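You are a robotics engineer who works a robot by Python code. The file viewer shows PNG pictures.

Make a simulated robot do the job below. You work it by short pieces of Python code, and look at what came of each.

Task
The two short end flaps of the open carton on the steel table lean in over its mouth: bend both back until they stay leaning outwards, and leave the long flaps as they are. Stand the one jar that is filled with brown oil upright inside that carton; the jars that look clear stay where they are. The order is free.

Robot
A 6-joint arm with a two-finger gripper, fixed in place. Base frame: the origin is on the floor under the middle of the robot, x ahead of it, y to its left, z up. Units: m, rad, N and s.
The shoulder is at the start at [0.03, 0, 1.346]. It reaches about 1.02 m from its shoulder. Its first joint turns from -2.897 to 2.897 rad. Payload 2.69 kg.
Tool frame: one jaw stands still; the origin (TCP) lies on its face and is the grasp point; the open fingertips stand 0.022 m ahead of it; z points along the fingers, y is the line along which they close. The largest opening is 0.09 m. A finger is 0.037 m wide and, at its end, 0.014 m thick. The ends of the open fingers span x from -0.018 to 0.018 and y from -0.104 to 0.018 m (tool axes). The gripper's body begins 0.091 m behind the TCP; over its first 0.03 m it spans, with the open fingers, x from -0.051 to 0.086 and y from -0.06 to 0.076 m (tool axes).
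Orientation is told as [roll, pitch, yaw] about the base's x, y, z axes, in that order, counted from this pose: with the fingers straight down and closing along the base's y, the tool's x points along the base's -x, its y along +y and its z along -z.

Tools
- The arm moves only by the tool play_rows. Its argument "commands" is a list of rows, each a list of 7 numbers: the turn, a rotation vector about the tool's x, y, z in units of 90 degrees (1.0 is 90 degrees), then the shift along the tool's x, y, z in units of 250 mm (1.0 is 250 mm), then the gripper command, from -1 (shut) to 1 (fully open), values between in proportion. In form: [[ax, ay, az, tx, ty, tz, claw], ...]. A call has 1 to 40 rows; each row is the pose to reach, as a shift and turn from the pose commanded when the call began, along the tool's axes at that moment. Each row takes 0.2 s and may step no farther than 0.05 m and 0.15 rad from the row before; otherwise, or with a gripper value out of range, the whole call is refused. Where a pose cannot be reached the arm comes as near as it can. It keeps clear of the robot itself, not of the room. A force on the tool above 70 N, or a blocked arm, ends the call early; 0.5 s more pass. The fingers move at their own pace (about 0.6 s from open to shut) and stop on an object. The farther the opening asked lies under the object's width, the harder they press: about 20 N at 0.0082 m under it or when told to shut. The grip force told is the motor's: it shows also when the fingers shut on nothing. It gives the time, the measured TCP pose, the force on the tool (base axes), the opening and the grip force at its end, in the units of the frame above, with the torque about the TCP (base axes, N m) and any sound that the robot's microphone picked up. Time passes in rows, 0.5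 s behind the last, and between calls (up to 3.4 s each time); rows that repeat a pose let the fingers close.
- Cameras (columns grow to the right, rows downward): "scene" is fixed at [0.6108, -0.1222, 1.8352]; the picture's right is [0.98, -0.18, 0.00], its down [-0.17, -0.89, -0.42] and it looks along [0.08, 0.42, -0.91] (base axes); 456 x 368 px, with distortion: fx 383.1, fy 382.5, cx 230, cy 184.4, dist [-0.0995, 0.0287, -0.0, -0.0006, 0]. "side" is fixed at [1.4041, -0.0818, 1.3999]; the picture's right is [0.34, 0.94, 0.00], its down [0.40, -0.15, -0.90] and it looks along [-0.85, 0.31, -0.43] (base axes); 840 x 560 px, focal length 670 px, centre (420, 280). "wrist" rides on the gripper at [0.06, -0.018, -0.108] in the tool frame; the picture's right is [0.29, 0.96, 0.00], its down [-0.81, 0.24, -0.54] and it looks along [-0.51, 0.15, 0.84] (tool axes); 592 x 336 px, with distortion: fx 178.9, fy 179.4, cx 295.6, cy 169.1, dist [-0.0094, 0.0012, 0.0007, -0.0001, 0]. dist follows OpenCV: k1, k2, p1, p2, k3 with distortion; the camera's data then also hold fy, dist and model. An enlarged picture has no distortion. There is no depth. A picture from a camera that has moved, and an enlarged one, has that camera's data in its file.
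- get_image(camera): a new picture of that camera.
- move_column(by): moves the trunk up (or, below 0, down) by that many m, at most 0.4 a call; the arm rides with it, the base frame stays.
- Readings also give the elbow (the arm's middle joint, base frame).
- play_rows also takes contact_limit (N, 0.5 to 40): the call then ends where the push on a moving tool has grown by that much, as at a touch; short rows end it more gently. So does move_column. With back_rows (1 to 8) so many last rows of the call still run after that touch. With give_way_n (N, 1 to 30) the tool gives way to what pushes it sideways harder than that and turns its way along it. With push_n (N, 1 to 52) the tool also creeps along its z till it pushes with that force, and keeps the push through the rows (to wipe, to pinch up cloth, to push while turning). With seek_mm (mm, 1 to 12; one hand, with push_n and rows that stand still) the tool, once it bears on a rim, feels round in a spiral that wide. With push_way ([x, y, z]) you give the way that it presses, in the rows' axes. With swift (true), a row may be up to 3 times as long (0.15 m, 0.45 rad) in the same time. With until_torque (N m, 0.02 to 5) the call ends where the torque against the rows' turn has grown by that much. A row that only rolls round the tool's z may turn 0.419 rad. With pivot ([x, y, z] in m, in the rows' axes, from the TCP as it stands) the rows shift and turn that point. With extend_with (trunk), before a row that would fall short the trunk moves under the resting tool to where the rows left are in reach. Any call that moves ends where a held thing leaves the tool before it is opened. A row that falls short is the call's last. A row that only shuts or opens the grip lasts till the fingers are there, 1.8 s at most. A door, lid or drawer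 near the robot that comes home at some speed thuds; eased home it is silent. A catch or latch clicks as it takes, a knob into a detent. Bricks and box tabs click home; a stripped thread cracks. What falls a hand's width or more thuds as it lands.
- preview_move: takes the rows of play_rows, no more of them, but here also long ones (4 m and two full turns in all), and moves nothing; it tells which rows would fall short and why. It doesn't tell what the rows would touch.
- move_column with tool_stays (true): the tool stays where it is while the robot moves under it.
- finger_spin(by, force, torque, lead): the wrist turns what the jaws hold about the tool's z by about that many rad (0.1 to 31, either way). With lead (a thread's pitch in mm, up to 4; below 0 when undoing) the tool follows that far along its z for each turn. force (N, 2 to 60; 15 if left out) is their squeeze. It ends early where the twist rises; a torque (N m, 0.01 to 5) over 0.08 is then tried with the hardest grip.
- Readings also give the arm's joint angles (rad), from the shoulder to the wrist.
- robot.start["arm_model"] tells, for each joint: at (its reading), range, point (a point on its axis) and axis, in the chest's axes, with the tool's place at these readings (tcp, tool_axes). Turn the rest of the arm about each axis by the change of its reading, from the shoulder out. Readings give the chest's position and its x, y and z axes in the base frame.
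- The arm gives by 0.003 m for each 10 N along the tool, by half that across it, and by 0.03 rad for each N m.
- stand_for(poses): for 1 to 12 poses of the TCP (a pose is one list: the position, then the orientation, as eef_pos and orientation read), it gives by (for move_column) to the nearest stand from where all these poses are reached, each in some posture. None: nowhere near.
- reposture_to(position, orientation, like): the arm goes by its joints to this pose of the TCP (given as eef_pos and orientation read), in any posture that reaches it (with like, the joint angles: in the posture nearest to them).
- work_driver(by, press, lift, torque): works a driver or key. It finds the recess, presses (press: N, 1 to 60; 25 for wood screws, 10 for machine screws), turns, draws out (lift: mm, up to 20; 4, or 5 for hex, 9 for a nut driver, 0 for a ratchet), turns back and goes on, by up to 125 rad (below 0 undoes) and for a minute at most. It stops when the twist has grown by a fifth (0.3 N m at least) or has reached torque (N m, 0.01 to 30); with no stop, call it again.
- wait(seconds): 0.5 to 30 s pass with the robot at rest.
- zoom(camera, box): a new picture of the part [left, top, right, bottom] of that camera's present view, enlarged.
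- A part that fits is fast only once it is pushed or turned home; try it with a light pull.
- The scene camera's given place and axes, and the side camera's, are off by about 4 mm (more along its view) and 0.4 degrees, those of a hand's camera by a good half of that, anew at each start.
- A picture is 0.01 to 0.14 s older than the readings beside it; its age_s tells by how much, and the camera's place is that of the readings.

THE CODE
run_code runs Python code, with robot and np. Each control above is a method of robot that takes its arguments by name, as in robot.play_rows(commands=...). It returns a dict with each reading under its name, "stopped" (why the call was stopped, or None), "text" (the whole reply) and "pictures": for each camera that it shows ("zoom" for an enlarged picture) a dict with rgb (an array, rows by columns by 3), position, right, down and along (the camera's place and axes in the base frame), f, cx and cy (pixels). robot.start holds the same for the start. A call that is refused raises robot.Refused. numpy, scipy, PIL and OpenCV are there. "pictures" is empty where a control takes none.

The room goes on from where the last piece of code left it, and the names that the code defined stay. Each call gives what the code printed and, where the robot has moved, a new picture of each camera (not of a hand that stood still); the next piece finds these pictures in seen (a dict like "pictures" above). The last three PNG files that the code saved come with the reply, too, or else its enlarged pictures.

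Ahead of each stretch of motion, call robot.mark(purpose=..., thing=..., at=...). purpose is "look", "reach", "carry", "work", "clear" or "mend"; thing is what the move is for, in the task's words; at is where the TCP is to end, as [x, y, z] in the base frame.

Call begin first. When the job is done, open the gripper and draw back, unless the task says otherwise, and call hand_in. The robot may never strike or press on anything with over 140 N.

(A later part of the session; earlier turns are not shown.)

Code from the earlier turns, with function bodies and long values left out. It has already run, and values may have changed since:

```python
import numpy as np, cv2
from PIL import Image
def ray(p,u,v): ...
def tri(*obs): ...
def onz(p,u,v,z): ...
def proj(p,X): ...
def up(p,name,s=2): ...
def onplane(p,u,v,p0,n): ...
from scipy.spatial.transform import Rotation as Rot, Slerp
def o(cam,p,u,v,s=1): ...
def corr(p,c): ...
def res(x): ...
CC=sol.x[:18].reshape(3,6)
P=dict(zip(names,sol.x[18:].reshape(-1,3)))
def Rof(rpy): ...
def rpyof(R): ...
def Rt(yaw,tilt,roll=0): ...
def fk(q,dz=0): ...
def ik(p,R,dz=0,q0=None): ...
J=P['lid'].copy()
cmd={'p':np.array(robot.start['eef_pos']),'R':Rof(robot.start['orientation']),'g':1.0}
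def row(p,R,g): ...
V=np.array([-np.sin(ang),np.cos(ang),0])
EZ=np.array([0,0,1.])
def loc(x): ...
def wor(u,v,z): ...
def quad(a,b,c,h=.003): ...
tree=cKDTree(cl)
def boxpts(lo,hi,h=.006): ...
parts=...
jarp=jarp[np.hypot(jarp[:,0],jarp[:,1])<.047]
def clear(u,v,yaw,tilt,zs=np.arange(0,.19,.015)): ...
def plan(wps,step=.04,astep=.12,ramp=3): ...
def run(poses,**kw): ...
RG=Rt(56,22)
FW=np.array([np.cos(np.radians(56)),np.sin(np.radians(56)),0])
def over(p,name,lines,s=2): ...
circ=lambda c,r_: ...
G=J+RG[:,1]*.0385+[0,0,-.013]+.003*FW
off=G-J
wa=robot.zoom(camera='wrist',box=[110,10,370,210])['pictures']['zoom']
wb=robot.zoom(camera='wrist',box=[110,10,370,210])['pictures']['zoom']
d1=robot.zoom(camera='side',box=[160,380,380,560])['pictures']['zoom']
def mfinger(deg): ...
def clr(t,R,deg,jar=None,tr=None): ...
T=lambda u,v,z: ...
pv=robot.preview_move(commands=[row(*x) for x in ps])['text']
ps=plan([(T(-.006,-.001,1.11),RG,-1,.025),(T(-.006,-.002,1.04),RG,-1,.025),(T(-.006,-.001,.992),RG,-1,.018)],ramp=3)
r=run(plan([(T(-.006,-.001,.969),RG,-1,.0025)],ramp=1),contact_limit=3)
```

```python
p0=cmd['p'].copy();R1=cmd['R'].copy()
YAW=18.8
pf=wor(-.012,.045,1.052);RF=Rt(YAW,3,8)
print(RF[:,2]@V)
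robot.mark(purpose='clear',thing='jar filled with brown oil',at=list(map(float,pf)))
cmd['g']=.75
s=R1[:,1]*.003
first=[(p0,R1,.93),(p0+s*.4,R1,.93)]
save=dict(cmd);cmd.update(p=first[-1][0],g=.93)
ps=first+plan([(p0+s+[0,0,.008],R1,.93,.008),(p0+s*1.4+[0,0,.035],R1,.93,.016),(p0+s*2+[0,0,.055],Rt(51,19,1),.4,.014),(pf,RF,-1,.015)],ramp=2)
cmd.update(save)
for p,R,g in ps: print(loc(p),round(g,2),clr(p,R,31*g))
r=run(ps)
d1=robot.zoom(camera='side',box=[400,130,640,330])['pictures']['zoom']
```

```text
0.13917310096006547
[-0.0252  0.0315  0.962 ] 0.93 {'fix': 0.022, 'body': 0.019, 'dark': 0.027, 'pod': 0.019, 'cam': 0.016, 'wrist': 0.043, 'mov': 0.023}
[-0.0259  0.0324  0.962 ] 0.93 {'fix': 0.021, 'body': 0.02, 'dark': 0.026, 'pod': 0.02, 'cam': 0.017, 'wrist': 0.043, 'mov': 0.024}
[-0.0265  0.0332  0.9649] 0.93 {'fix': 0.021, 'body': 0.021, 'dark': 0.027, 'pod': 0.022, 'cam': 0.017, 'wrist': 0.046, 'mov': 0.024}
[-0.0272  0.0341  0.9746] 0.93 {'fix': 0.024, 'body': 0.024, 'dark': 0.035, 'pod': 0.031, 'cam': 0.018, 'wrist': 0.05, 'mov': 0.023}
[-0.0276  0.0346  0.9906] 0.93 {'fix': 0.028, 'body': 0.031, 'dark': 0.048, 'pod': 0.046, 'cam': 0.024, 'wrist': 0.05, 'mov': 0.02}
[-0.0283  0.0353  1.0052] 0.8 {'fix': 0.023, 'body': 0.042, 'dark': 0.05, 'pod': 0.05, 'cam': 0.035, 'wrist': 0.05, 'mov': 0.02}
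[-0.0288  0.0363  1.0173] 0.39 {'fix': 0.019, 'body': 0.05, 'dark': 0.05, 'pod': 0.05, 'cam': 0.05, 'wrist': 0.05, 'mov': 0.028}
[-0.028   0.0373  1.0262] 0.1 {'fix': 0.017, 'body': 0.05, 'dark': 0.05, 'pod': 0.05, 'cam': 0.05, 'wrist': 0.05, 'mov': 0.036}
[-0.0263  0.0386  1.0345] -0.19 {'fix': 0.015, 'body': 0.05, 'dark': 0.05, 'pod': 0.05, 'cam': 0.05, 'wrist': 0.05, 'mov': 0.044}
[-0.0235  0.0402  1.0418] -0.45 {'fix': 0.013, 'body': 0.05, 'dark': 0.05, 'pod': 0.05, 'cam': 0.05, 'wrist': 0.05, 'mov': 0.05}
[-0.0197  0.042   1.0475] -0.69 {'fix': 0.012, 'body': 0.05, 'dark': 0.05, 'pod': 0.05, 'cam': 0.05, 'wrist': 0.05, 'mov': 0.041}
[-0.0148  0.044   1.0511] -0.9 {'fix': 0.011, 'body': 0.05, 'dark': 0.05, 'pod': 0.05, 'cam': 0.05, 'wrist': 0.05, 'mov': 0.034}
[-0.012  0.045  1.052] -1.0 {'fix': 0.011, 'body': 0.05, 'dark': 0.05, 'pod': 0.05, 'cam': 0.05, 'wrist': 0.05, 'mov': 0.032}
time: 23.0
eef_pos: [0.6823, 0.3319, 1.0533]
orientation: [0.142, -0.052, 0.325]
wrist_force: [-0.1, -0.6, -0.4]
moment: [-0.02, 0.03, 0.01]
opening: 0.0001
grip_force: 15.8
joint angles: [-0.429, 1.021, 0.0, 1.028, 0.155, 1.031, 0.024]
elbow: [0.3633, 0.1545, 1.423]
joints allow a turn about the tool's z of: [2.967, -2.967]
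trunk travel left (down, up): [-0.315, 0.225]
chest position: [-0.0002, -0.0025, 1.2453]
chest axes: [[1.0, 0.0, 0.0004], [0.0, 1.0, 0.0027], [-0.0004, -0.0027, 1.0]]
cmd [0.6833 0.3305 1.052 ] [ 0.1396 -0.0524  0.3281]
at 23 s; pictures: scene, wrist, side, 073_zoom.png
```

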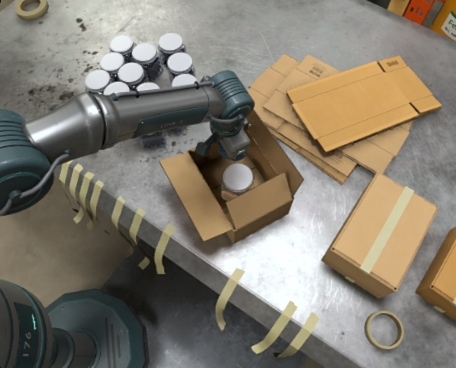

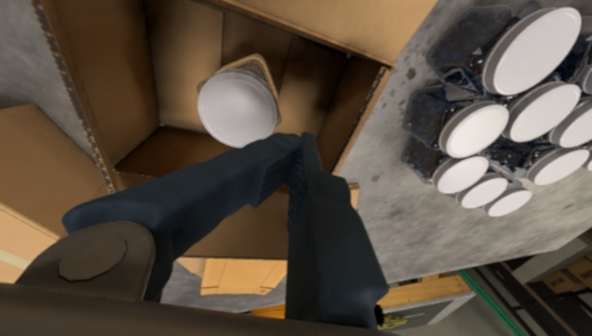

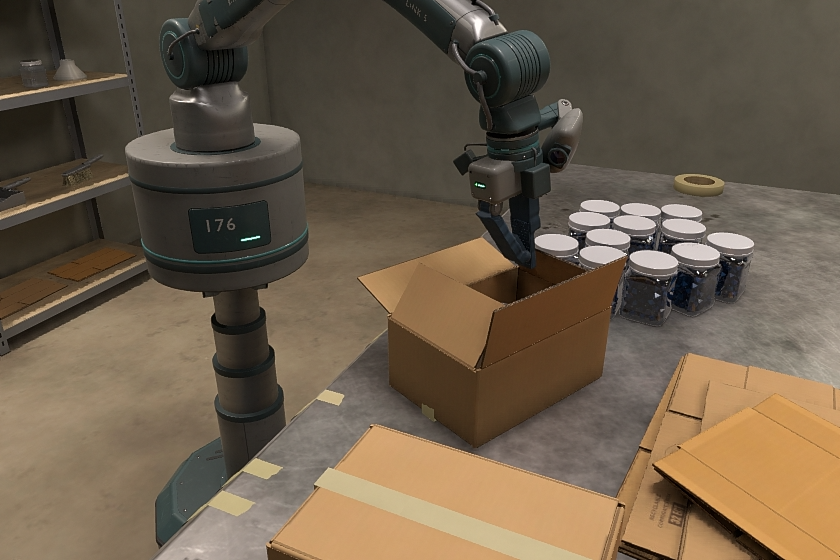

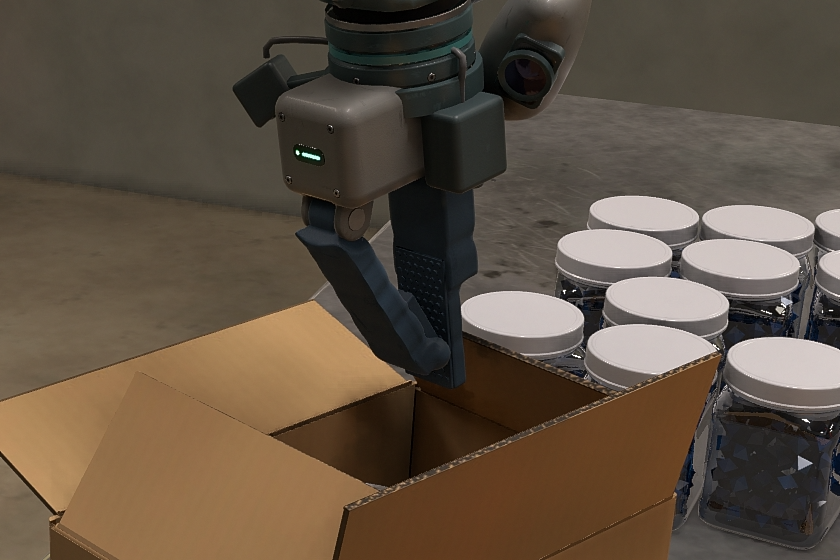

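```python
HV,HZ,FL=.119,.984,.079
def flap_pose(sgn,phi,rho,dep=.018,u=-.006,pitch=3,ty=None):
    R=Rt(YAW,pitch,sgn*rho);f,q=np.radians(phi),np.radians(rho)
    if phi<-rho: v,z=HV+FL*np.sin(f)+dep*np.sin(q),HZ+FL*np.cos(f)-dep*np.cos(q)
    else: v,z=HV+(FL-dep)*np.sin(f),HZ+(FL-dep)*np.cos(f)
    v-=.002*np.cos(f);z+=.002*np.sin(f)
    if ty is None: ty=.011 if sgn>0 else 0
    return wor(u,sgn*v,z)-R@np.array([0,ty,.022]),R,-1.
robot.mark(purpose='work',thing='far short end flap of the open carton',at=list(map(float,flap_pose(1,90,8)[0])))
print(robot.preview_move(commands=[row(*flap_pose(1,a,8)) for a in range(-35,101,15)])['text'])
ps=plan([flap_pose(1,a,8) for a in (-35,-22,-8,5,18,30)],step=.008,ramp=2)
r=run(ps)
d1=robot.zoom(camera='side',box=[345,215,645,455])['pictures']['zoom']
rim=[P['bnL'],P['rnL'],P['rnR'],P['bnR'],P['bnL']]
over(corr(d1,CC[1]),'a.png',[rim,[P['lLn'],P['lLf']],[P['lRn'],P['lRf']]],1.3)
```

```text
every row is in reach
time: 25.9
eef_pos: [0.6595, 0.4162, 1.0602]
orientation: [0.142, -0.054, 0.325]
wrist_force: [0.9, -0.7, -0.1]
moment: [0.01, -0.02, -0.02]
opening: 0.0001
grip_force: 15.7
joint angles: [-0.548, 1.077, 0.0, 0.894, 0.14, 1.091, 0.159]
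elbow: [0.3541, 0.1963, 1.4043]
joints allow a turn about the tool's z of: [2.793, -3.142]
trunk travel left (down, up): [-0.315, 0.225]
chest position: [-0.0003, -0.0039, 1.2464]
chest axes: [[1.0, 0.0, 0.0006], [0.0, 1.0, 0.0023], [-0.0006, -0.0023, 1.0]]
cmd [0.6594 0.4162 1.0581] [ 0.1396 -0.0524  0.3281]
at 26 s; pictures: scene, wrist, side, a.png
```

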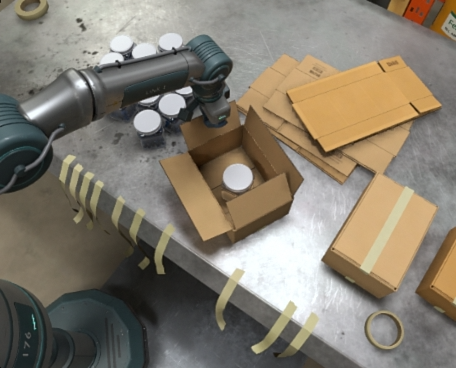

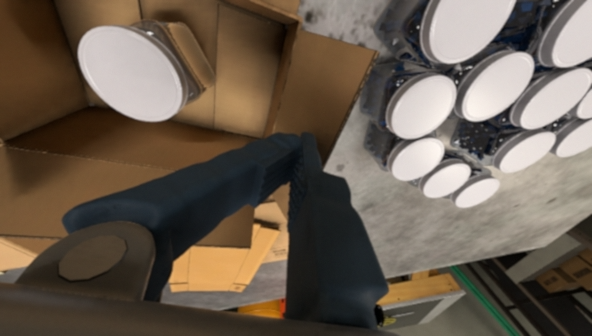

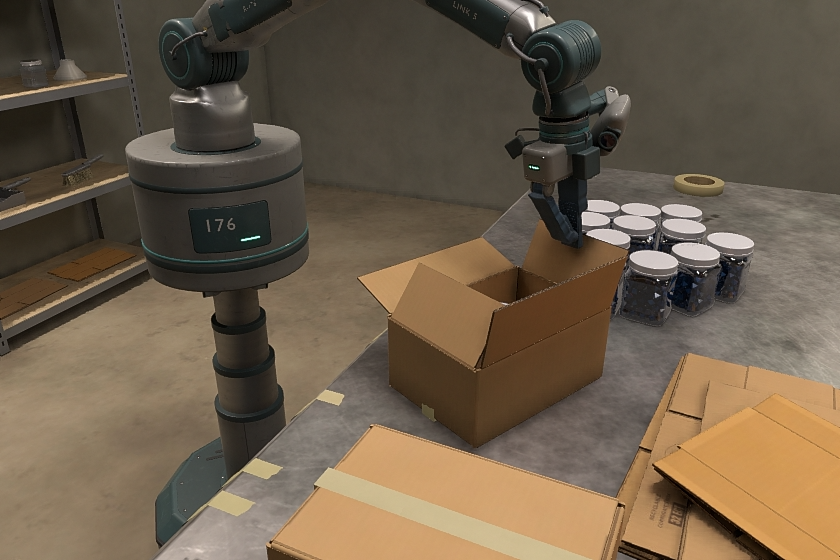

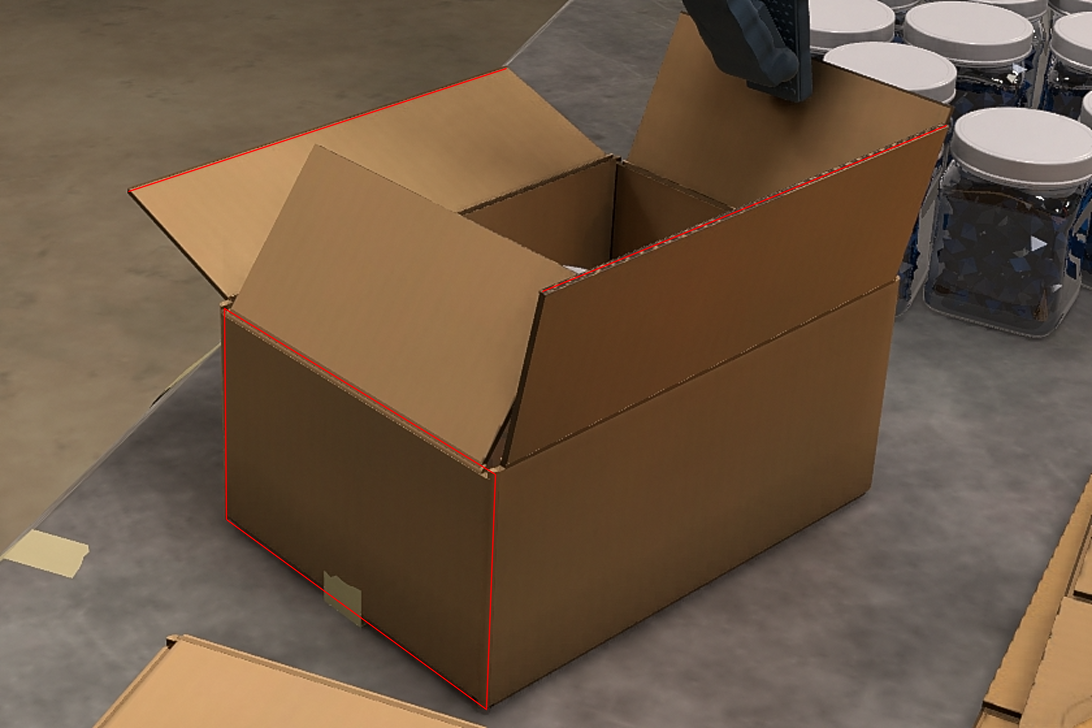

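```python
ps=plan([flap_pose(1,a,8) for a in (45,60,75,88,97)],step=.009,ramp=2)
r=run(ps)
da=robot.zoom(camera='side',box=[450,190,670,340])['pictures']['zoom']
sa=robot.zoom(camera='scene',box=[150,80,320,250])['pictures']['zoom']
robot.mark(purpose='clear',thing='far short end flap of the open carton',at=list(map(float,flap_pose(1,0,6)[0])))
r=run(plan([flap_pose(1,a,8 if a>20 else 6) for a in (80,60,40,20,0)],step=.014,ramp=2))
db=robot.zoom(camera='side',box=[450,190,670,340])['pictures']['zoom']
sb=robot.zoom(camera='scene',box=[150,80,320,250])['pictures']['zoom']
def fan(sgn,u=-.079,As=range(0,106,15)): return [[wor(u,sgn*(HV+k*FL*np.sin(np.radians(a))),HZ+k*FL*np.cos(np.radians(a))) for k in (.93,1.07)] for a in As]
over(corr(sa,CC[0]),'a.png',fan(1)+fan(1,.079),2);over(corr(sb,CC[0]),'b.png',fan(1)+fan(1,.079),2);over(corr(db,CC[1]),'c.png',fan(1)+fan(1,.079),1)
```

```text
time: 28.1
eef_pos: [0.6495, 0.4468, 1.0016]
orientation: [0.142, -0.054, 0.325]
wrist_force: [-0.2, 0.5, -0.2]
moment: [-0.02, 0.04, -0.03]
opening: 0.0001
grip_force: 16.1
joint angles: [-0.588, 1.18, 0.0, 0.845, 0.141, 1.033, 0.19]
elbow: [0.3528, 0.2162, 1.365]
joints allow a turn about the tool's z of: [2.793, -3.142]
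trunk travel left (down, up): [-0.315, 0.225]
chest position: [-0.0004, -0.0037, 1.2464]
chest axes: [[1.0, 0.0, 0.0006], [0.0, 1.0, 0.0021], [-0.0006, -0.0021, 1.0]]
cmd [0.6491 0.4465 0.9988] [ 0.1396 -0.0524  0.3281]
time: 30.2
eef_pos: [0.6668, 0.3869, 1.0662]
orientation: [0.105, -0.057, 0.327]
wrist_force: [-0.6, 0.0, -0.3]
moment: [-0.01, 0.01, -0.03]
opening: 0.0001
grip_force: 16.0
joint angles: [-0.52, 1.049, 0.0, 0.93, 0.099, 1.093, 0.145]
elbow: [0.3507, 0.186, 1.4131]
joints allow a turn about the tool's z of: [2.793, -3.142]
trunk travel left (down, up): [-0.315, 0.225]
chest position: [-0.0003, -0.0041, 1.2464]
chest axes: [[1.0, 0.0001, 0.0005], [-0.0001, 1.0, 0.0025], [-0.0005, -0.0025, 1.0]]
cmd [0.6691 0.3877 1.0657] [ 0.1047 -0.0524  0.3281]
at 30 s; pictures: scene, wrist, side, a.png, b.png, c.png
```

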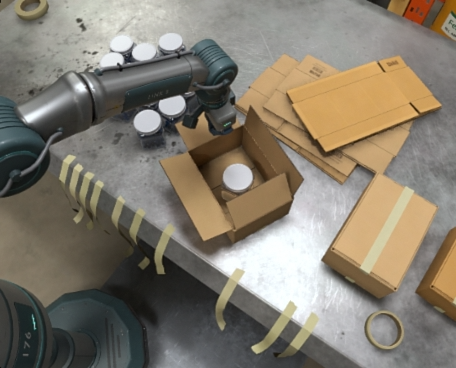

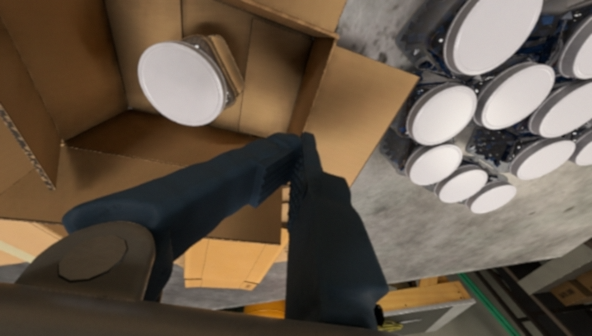

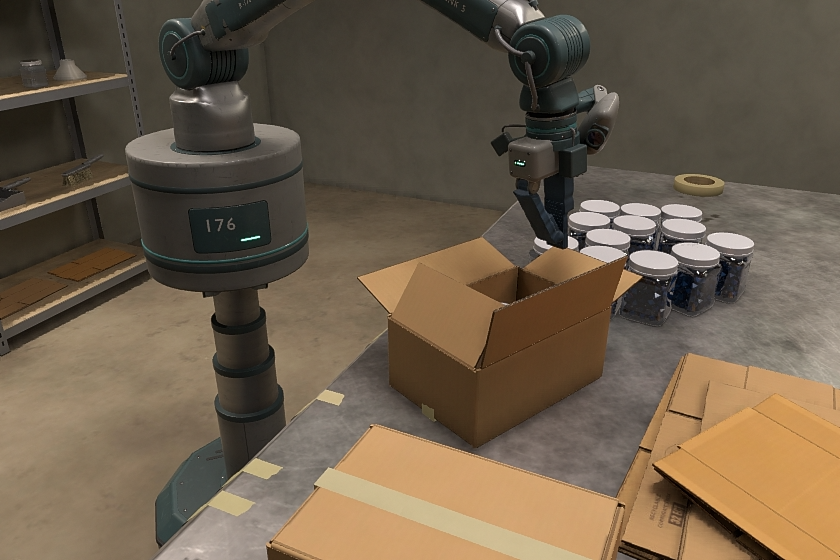

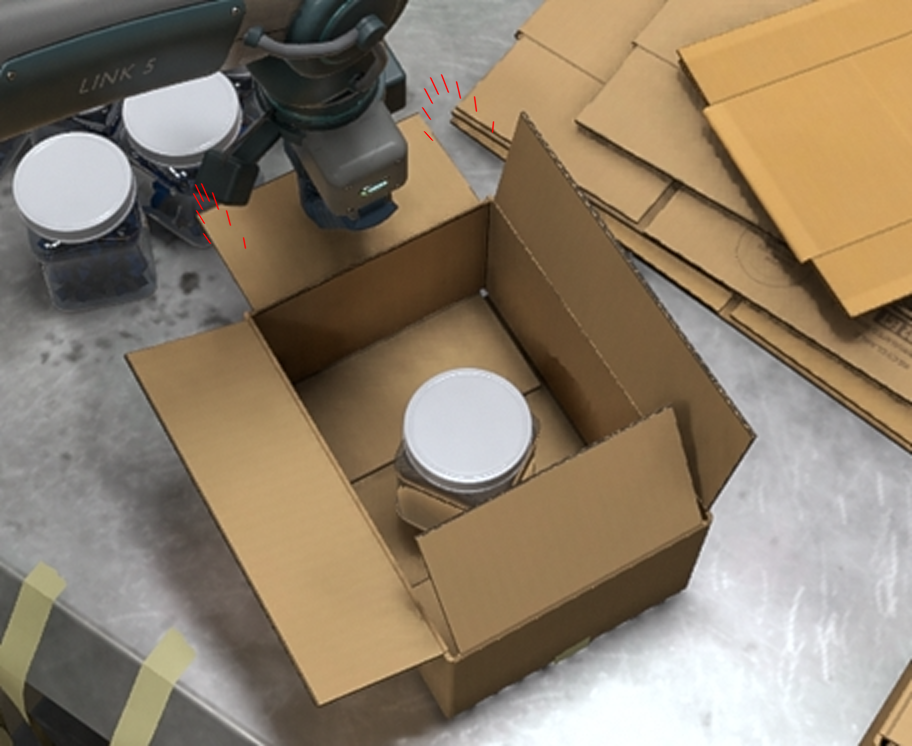

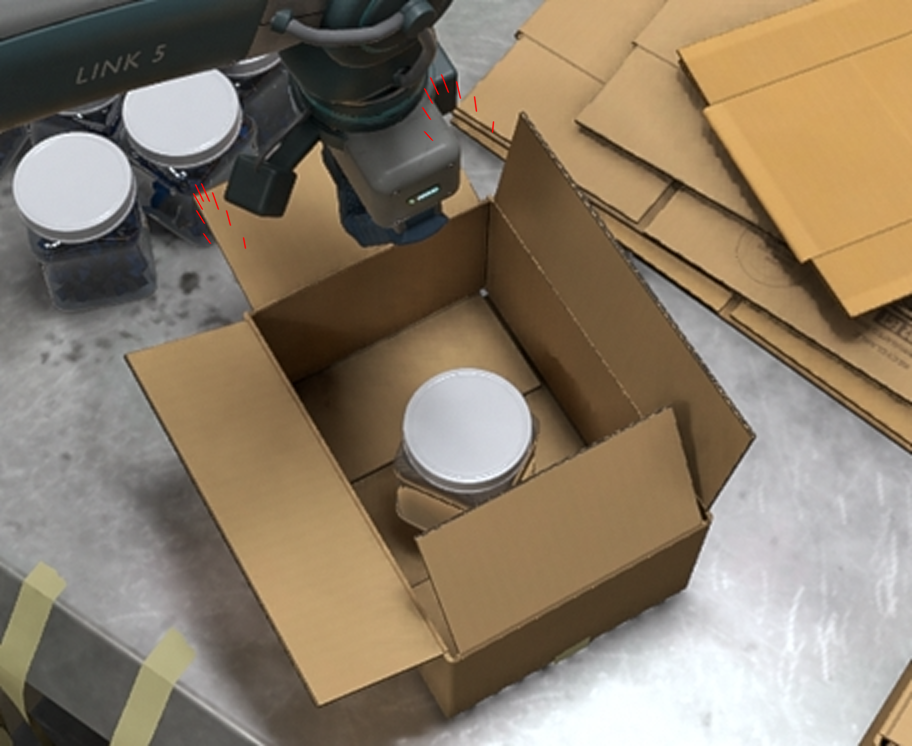

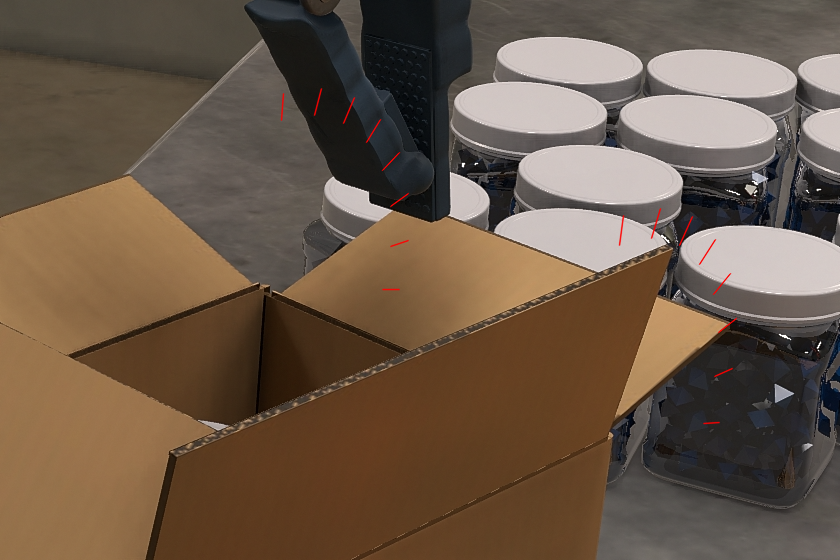

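```python
pe,Re=np.array(r['eef_pos']),Rof(r['orientation']);dbc=corr(db,CC[1])
for nm,uv,x in [('fixtip',(435,221),-.017),('fixtipo',(449,216),-.017),('low',(404,199),-.018),('corner',(374,192),-.018),('cornerfar',(330,170),.018),('rootfar',(246,8),.018),('root',(290,30),-.018)]:
    print(nm,Re.T@(onplane(dbc,*uv,pe+x*Re[:,0],Re[:,0])-pe))
d2=robot.zoom(camera='side',box=[490,170,610,260])['pictures']['zoom']
Image.fromarray(np.clip(d2['rgb'].astype(float)*2.2,0,255).astype(np.uint8)).save('a.png')
```

```text
fixtip [-0.017   0.0017  0.021 ]
fixtipo [-0.017   0.0095  0.0219]
low [-0.018  -0.0159  0.0055]
corner [-0.018  -0.0316 -0.003 ]
cornerfar [ 0.018  -0.0148  0.0038]
rootfar [ 0.018  -0.0534 -0.0713]
root [-0.018  -0.0699 -0.0758]
at 30 s; pictures: a.png
```

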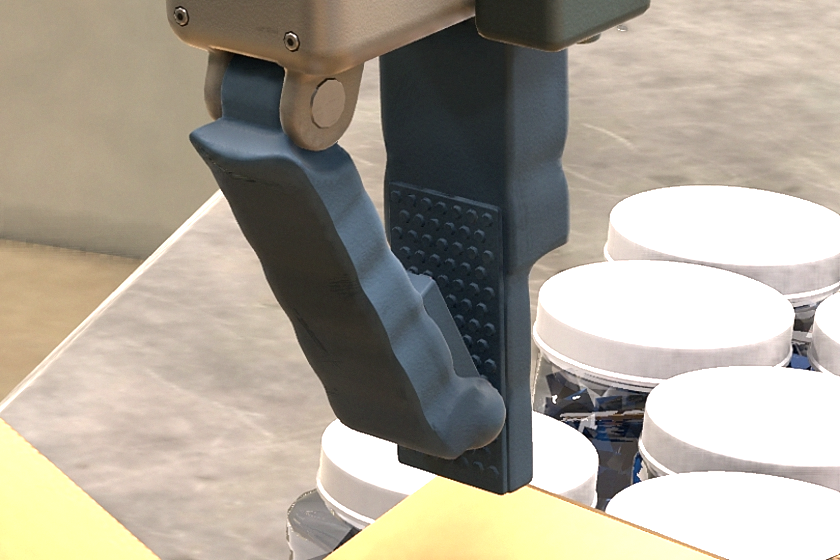

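```python
nfp=lambda a:flap_pose(-1,a,float(np.interp(a,[0,90],[14,8])),dep=.0135,u=-.003)
st=nfp(-35);st=(st[0]+.012*V-.001*EZ,st[1],-1.)
print(robot.preview_move(commands=[row(*st)]+[row(*nfp(a)) for a in range(-35,101,15)])['text'])
robot.mark(purpose='reach',thing='near short end flap of the open carton',at=list(map(float,st[0])))
r=run(plan([st],step=.032,ramp=3))
robot.mark(purpose='work',thing='near short end flap of the open carton',at=list(map(float,nfp(92)[0])))
r=run(plan([nfp(a) for a in (-35,-24,-12,0,15,30,45,60,76,92)],step=.009,ramp=2))
d1=robot.zoom(camera='side',box=[300,215,660,455])['pictures']['zoom']
over(corr(d1,CC[1]),'a.png',[rim,[P['lLn'],P['lLf']],[P['lRn'],P['lRf']]]+fan(-1),1.3)
```

```text
every row is in reach
time: 32.2
eef_pos: [0.7242, 0.2352, 1.0569]
orientation: [-0.246, -0.051, 0.328]
wrist_force: [-0.2, 0.2, 0.3]
moment: [0.02, 0.0, -0.02]
opening: 0.0001
grip_force: 15.6
joint angles: [-0.412, 1.047, 0.0, 0.983, -0.281, 1.1, 0.216]
elbow: [0.3689, 0.149, 1.4157]
joints allow a turn about the tool's z of: [2.793, -3.142]
trunk travel left (down, up): [-0.315, 0.225]
chest position: [0.0007, -0.0039, 1.246]
chest axes: [[1.0, 0.0, 0.0003], [0.0, 1.0, 0.0028], [-0.0003, -0.0028, 1.0]]
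cmd [0.724  0.2355 1.0548] [-0.2443 -0.0524  0.3281]
time: 37.2
eef_pos: [0.7616, 0.1194, 1.0077]
orientation: [-0.141, -0.055, 0.328]
wrist_force: [-0.4, -0.8, 0.2]
moment: [0.01, 0.04, -0.02]
opening: 0.0001
grip_force: 16.1
joint angles: [-0.209, 1.107, 0.0, 0.981, -0.164, 0.991, -0.03]
elbow: [0.4018, 0.0811, 1.3932]
joints allow a turn about the tool's z of: [2.967, -2.967]
trunk travel left (down, up): [-0.315, 0.225]
chest position: [0.0004, -0.0048, 1.2475]
chest axes: [[1.0, 0.0, 0.0], [0.0, 1.0, 0.0035], [0.0, -0.0035, 1.0]]
cmd [0.7638 0.1186 1.0055] [-0.1396 -0.0524  0.3281]
at 37 s; pictures: scene, wrist, side, a.png
```

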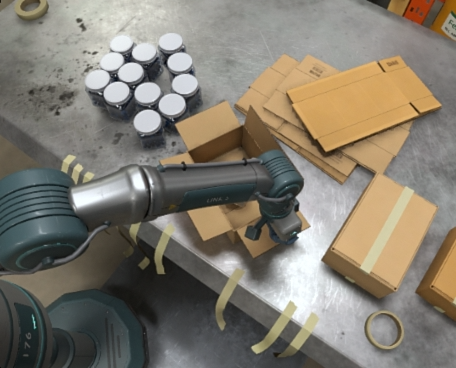

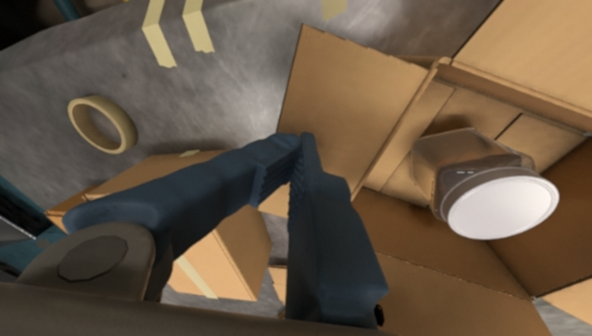

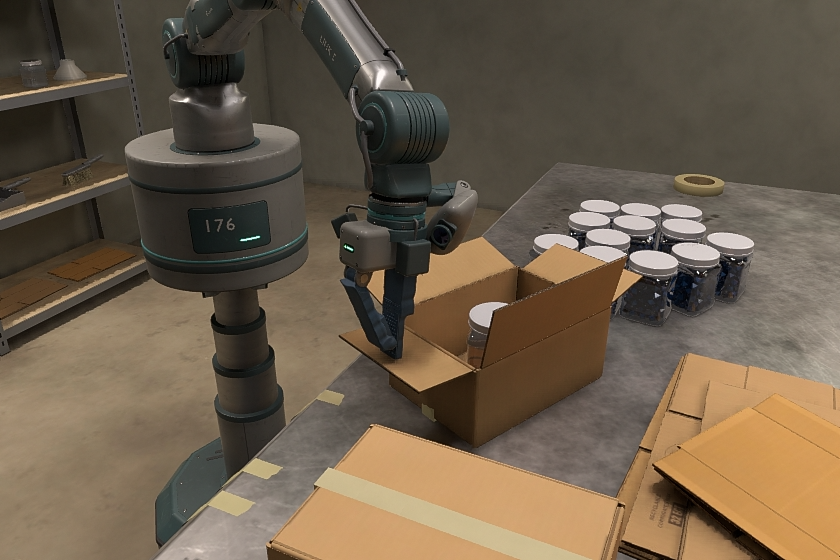

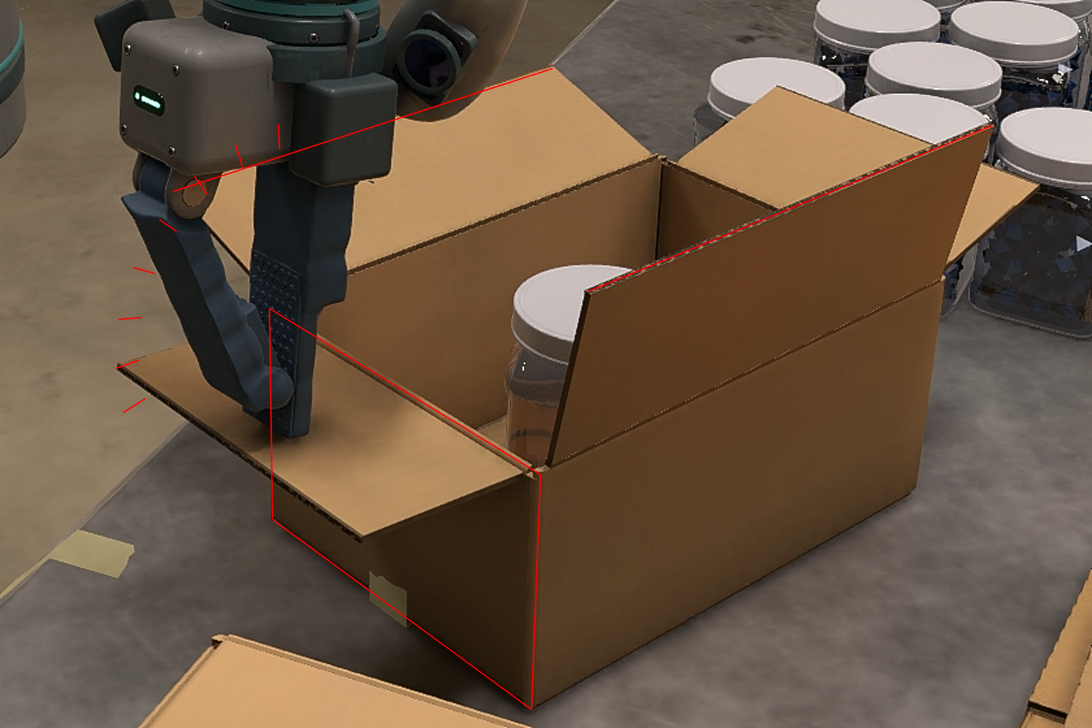

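```python
end=np.array([.60,.03,1.19])
robot.mark(purpose='clear',thing='near short end flap of the open carton',at=list(map(float,end)))
a=nfp(66)
r=run(plan([(a[0],a[1],-1,.012),(a[0]+[-.012,0,.055],Rt(17,2,-7),-.7,.025),(end,Rt(5,0,0),1,.04)],ramp=3))
d1=robot.zoom(camera='side',box=[300,215,660,455])['pictures']['zoom']
s1=robot.zoom(camera='scene',box=[140,85,330,275])['pictures']['zoom']
L=[rim,[P['lLn'],P['lLf']],[P['lRn'],P['lRf']]]
over(corr(d1,CC[1]),'a.png',L+fan(-1)+fan(1),1.3)
over(corr(s1,CC[0]),'b.png',L+[circ(P[k],.037) for k in ('j1','j2')]+[circ(wor(-.0043,-.001,.975),.037)],2.4)
```

```text
time: 40.7
eef_pos: [0.5998, 0.0296, 1.19]
orientation: [0.002, -0.002, 0.089]
wrist_force: [0.2, -0.3, 0.3]
moment: [0.0, 0.01, 0.01]
opening: 0.0895
grip_force: 0.0
joint angles: [-0.063, 0.497, 0.0, 1.604, -0.002, 1.038, -0.024]
elbow: [0.2574, 0.0132, 1.5809]
joints allow a turn about the tool's z of: [2.967, -2.967]
trunk travel left (down, up): [-0.315, 0.225]
chest position: [-0.0012, -0.0053, 1.2465]
chest axes: [[1.0, 0.0, 0.0008], [0.0, 1.0, 0.0038], [-0.0008, -0.0038, 1.0]]
cmd [0.6  0.03 1.19] [0.     0.     0.0873]
at 41 s; pictures: scene, wrist, side, a.png, b.png
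```

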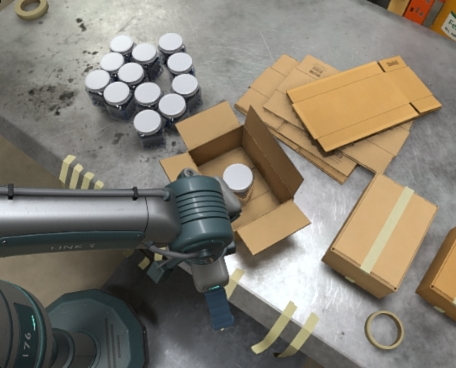

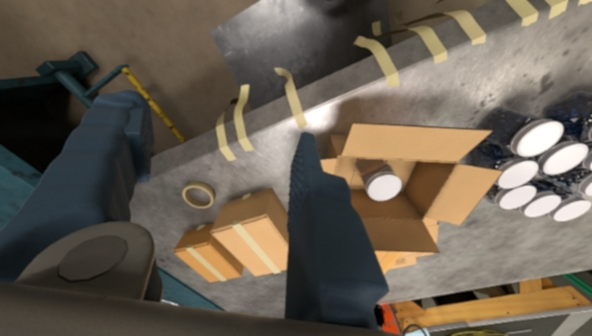

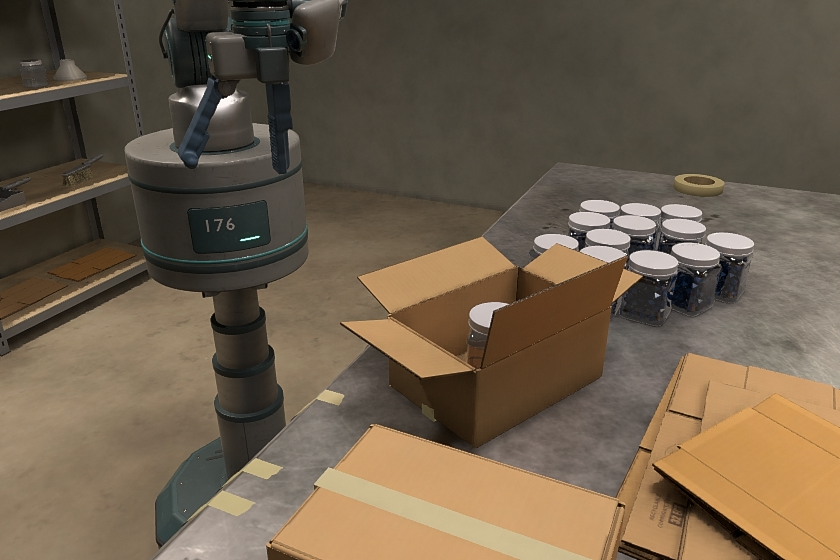

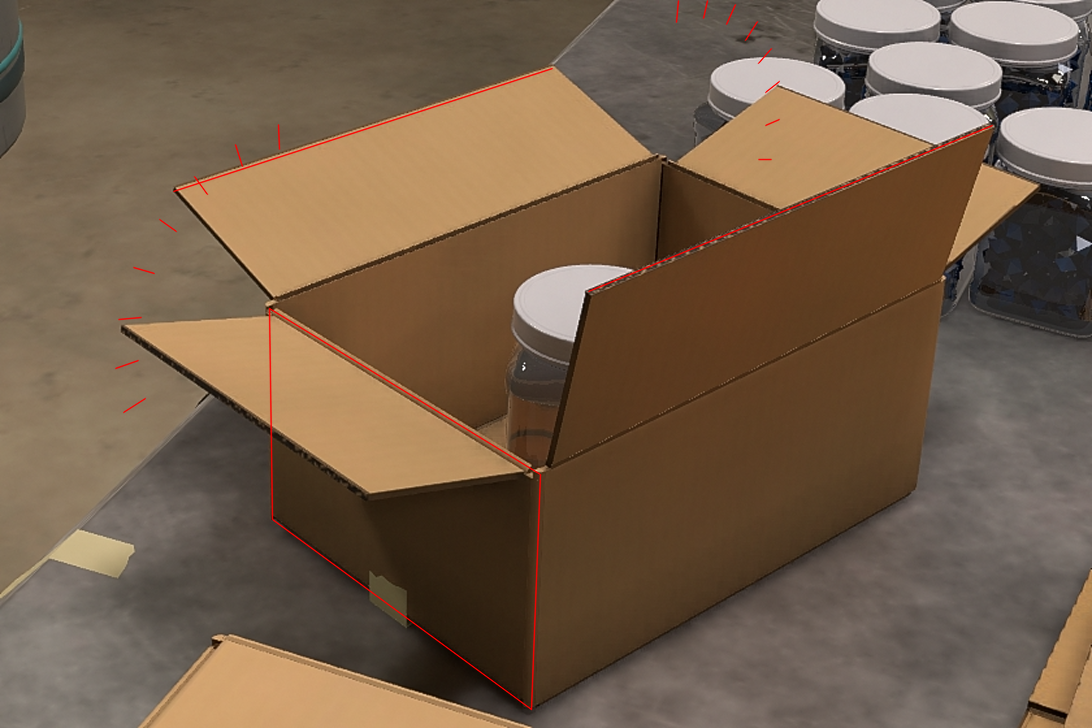

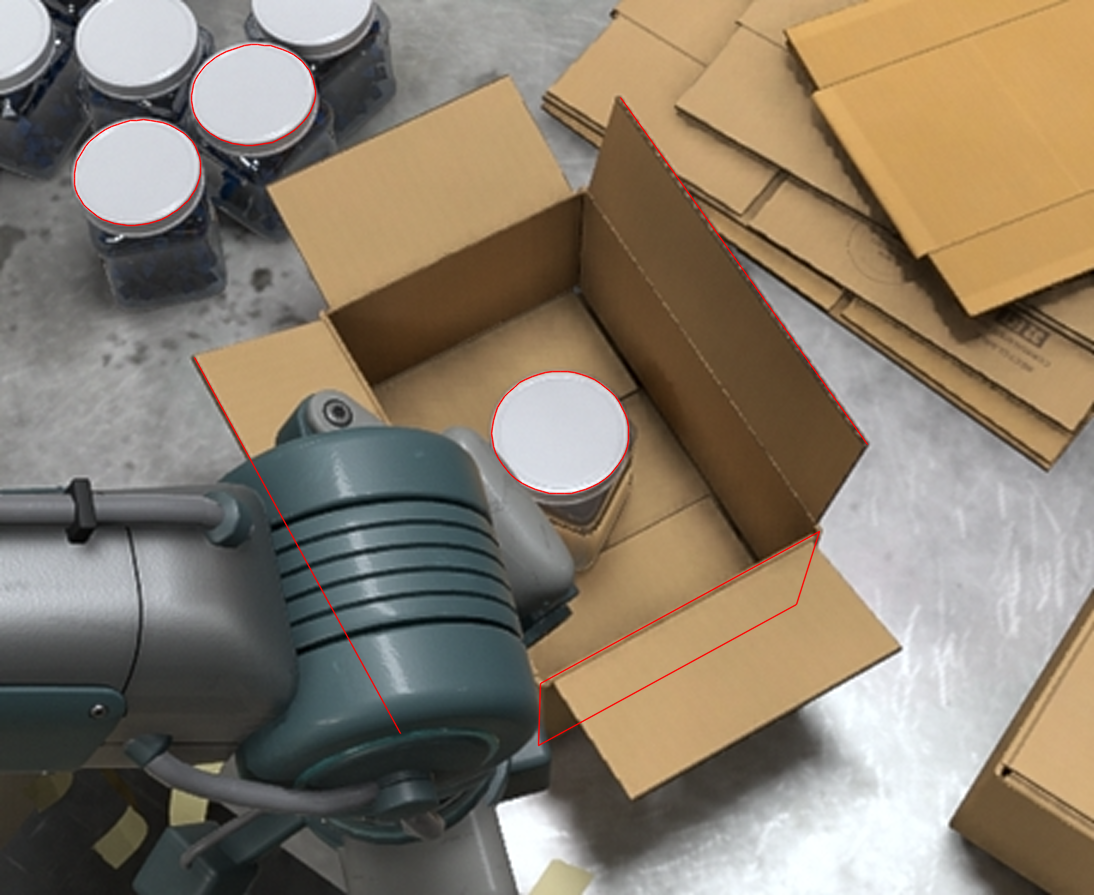

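Request:
hand_in()

```text
Handed in.
```

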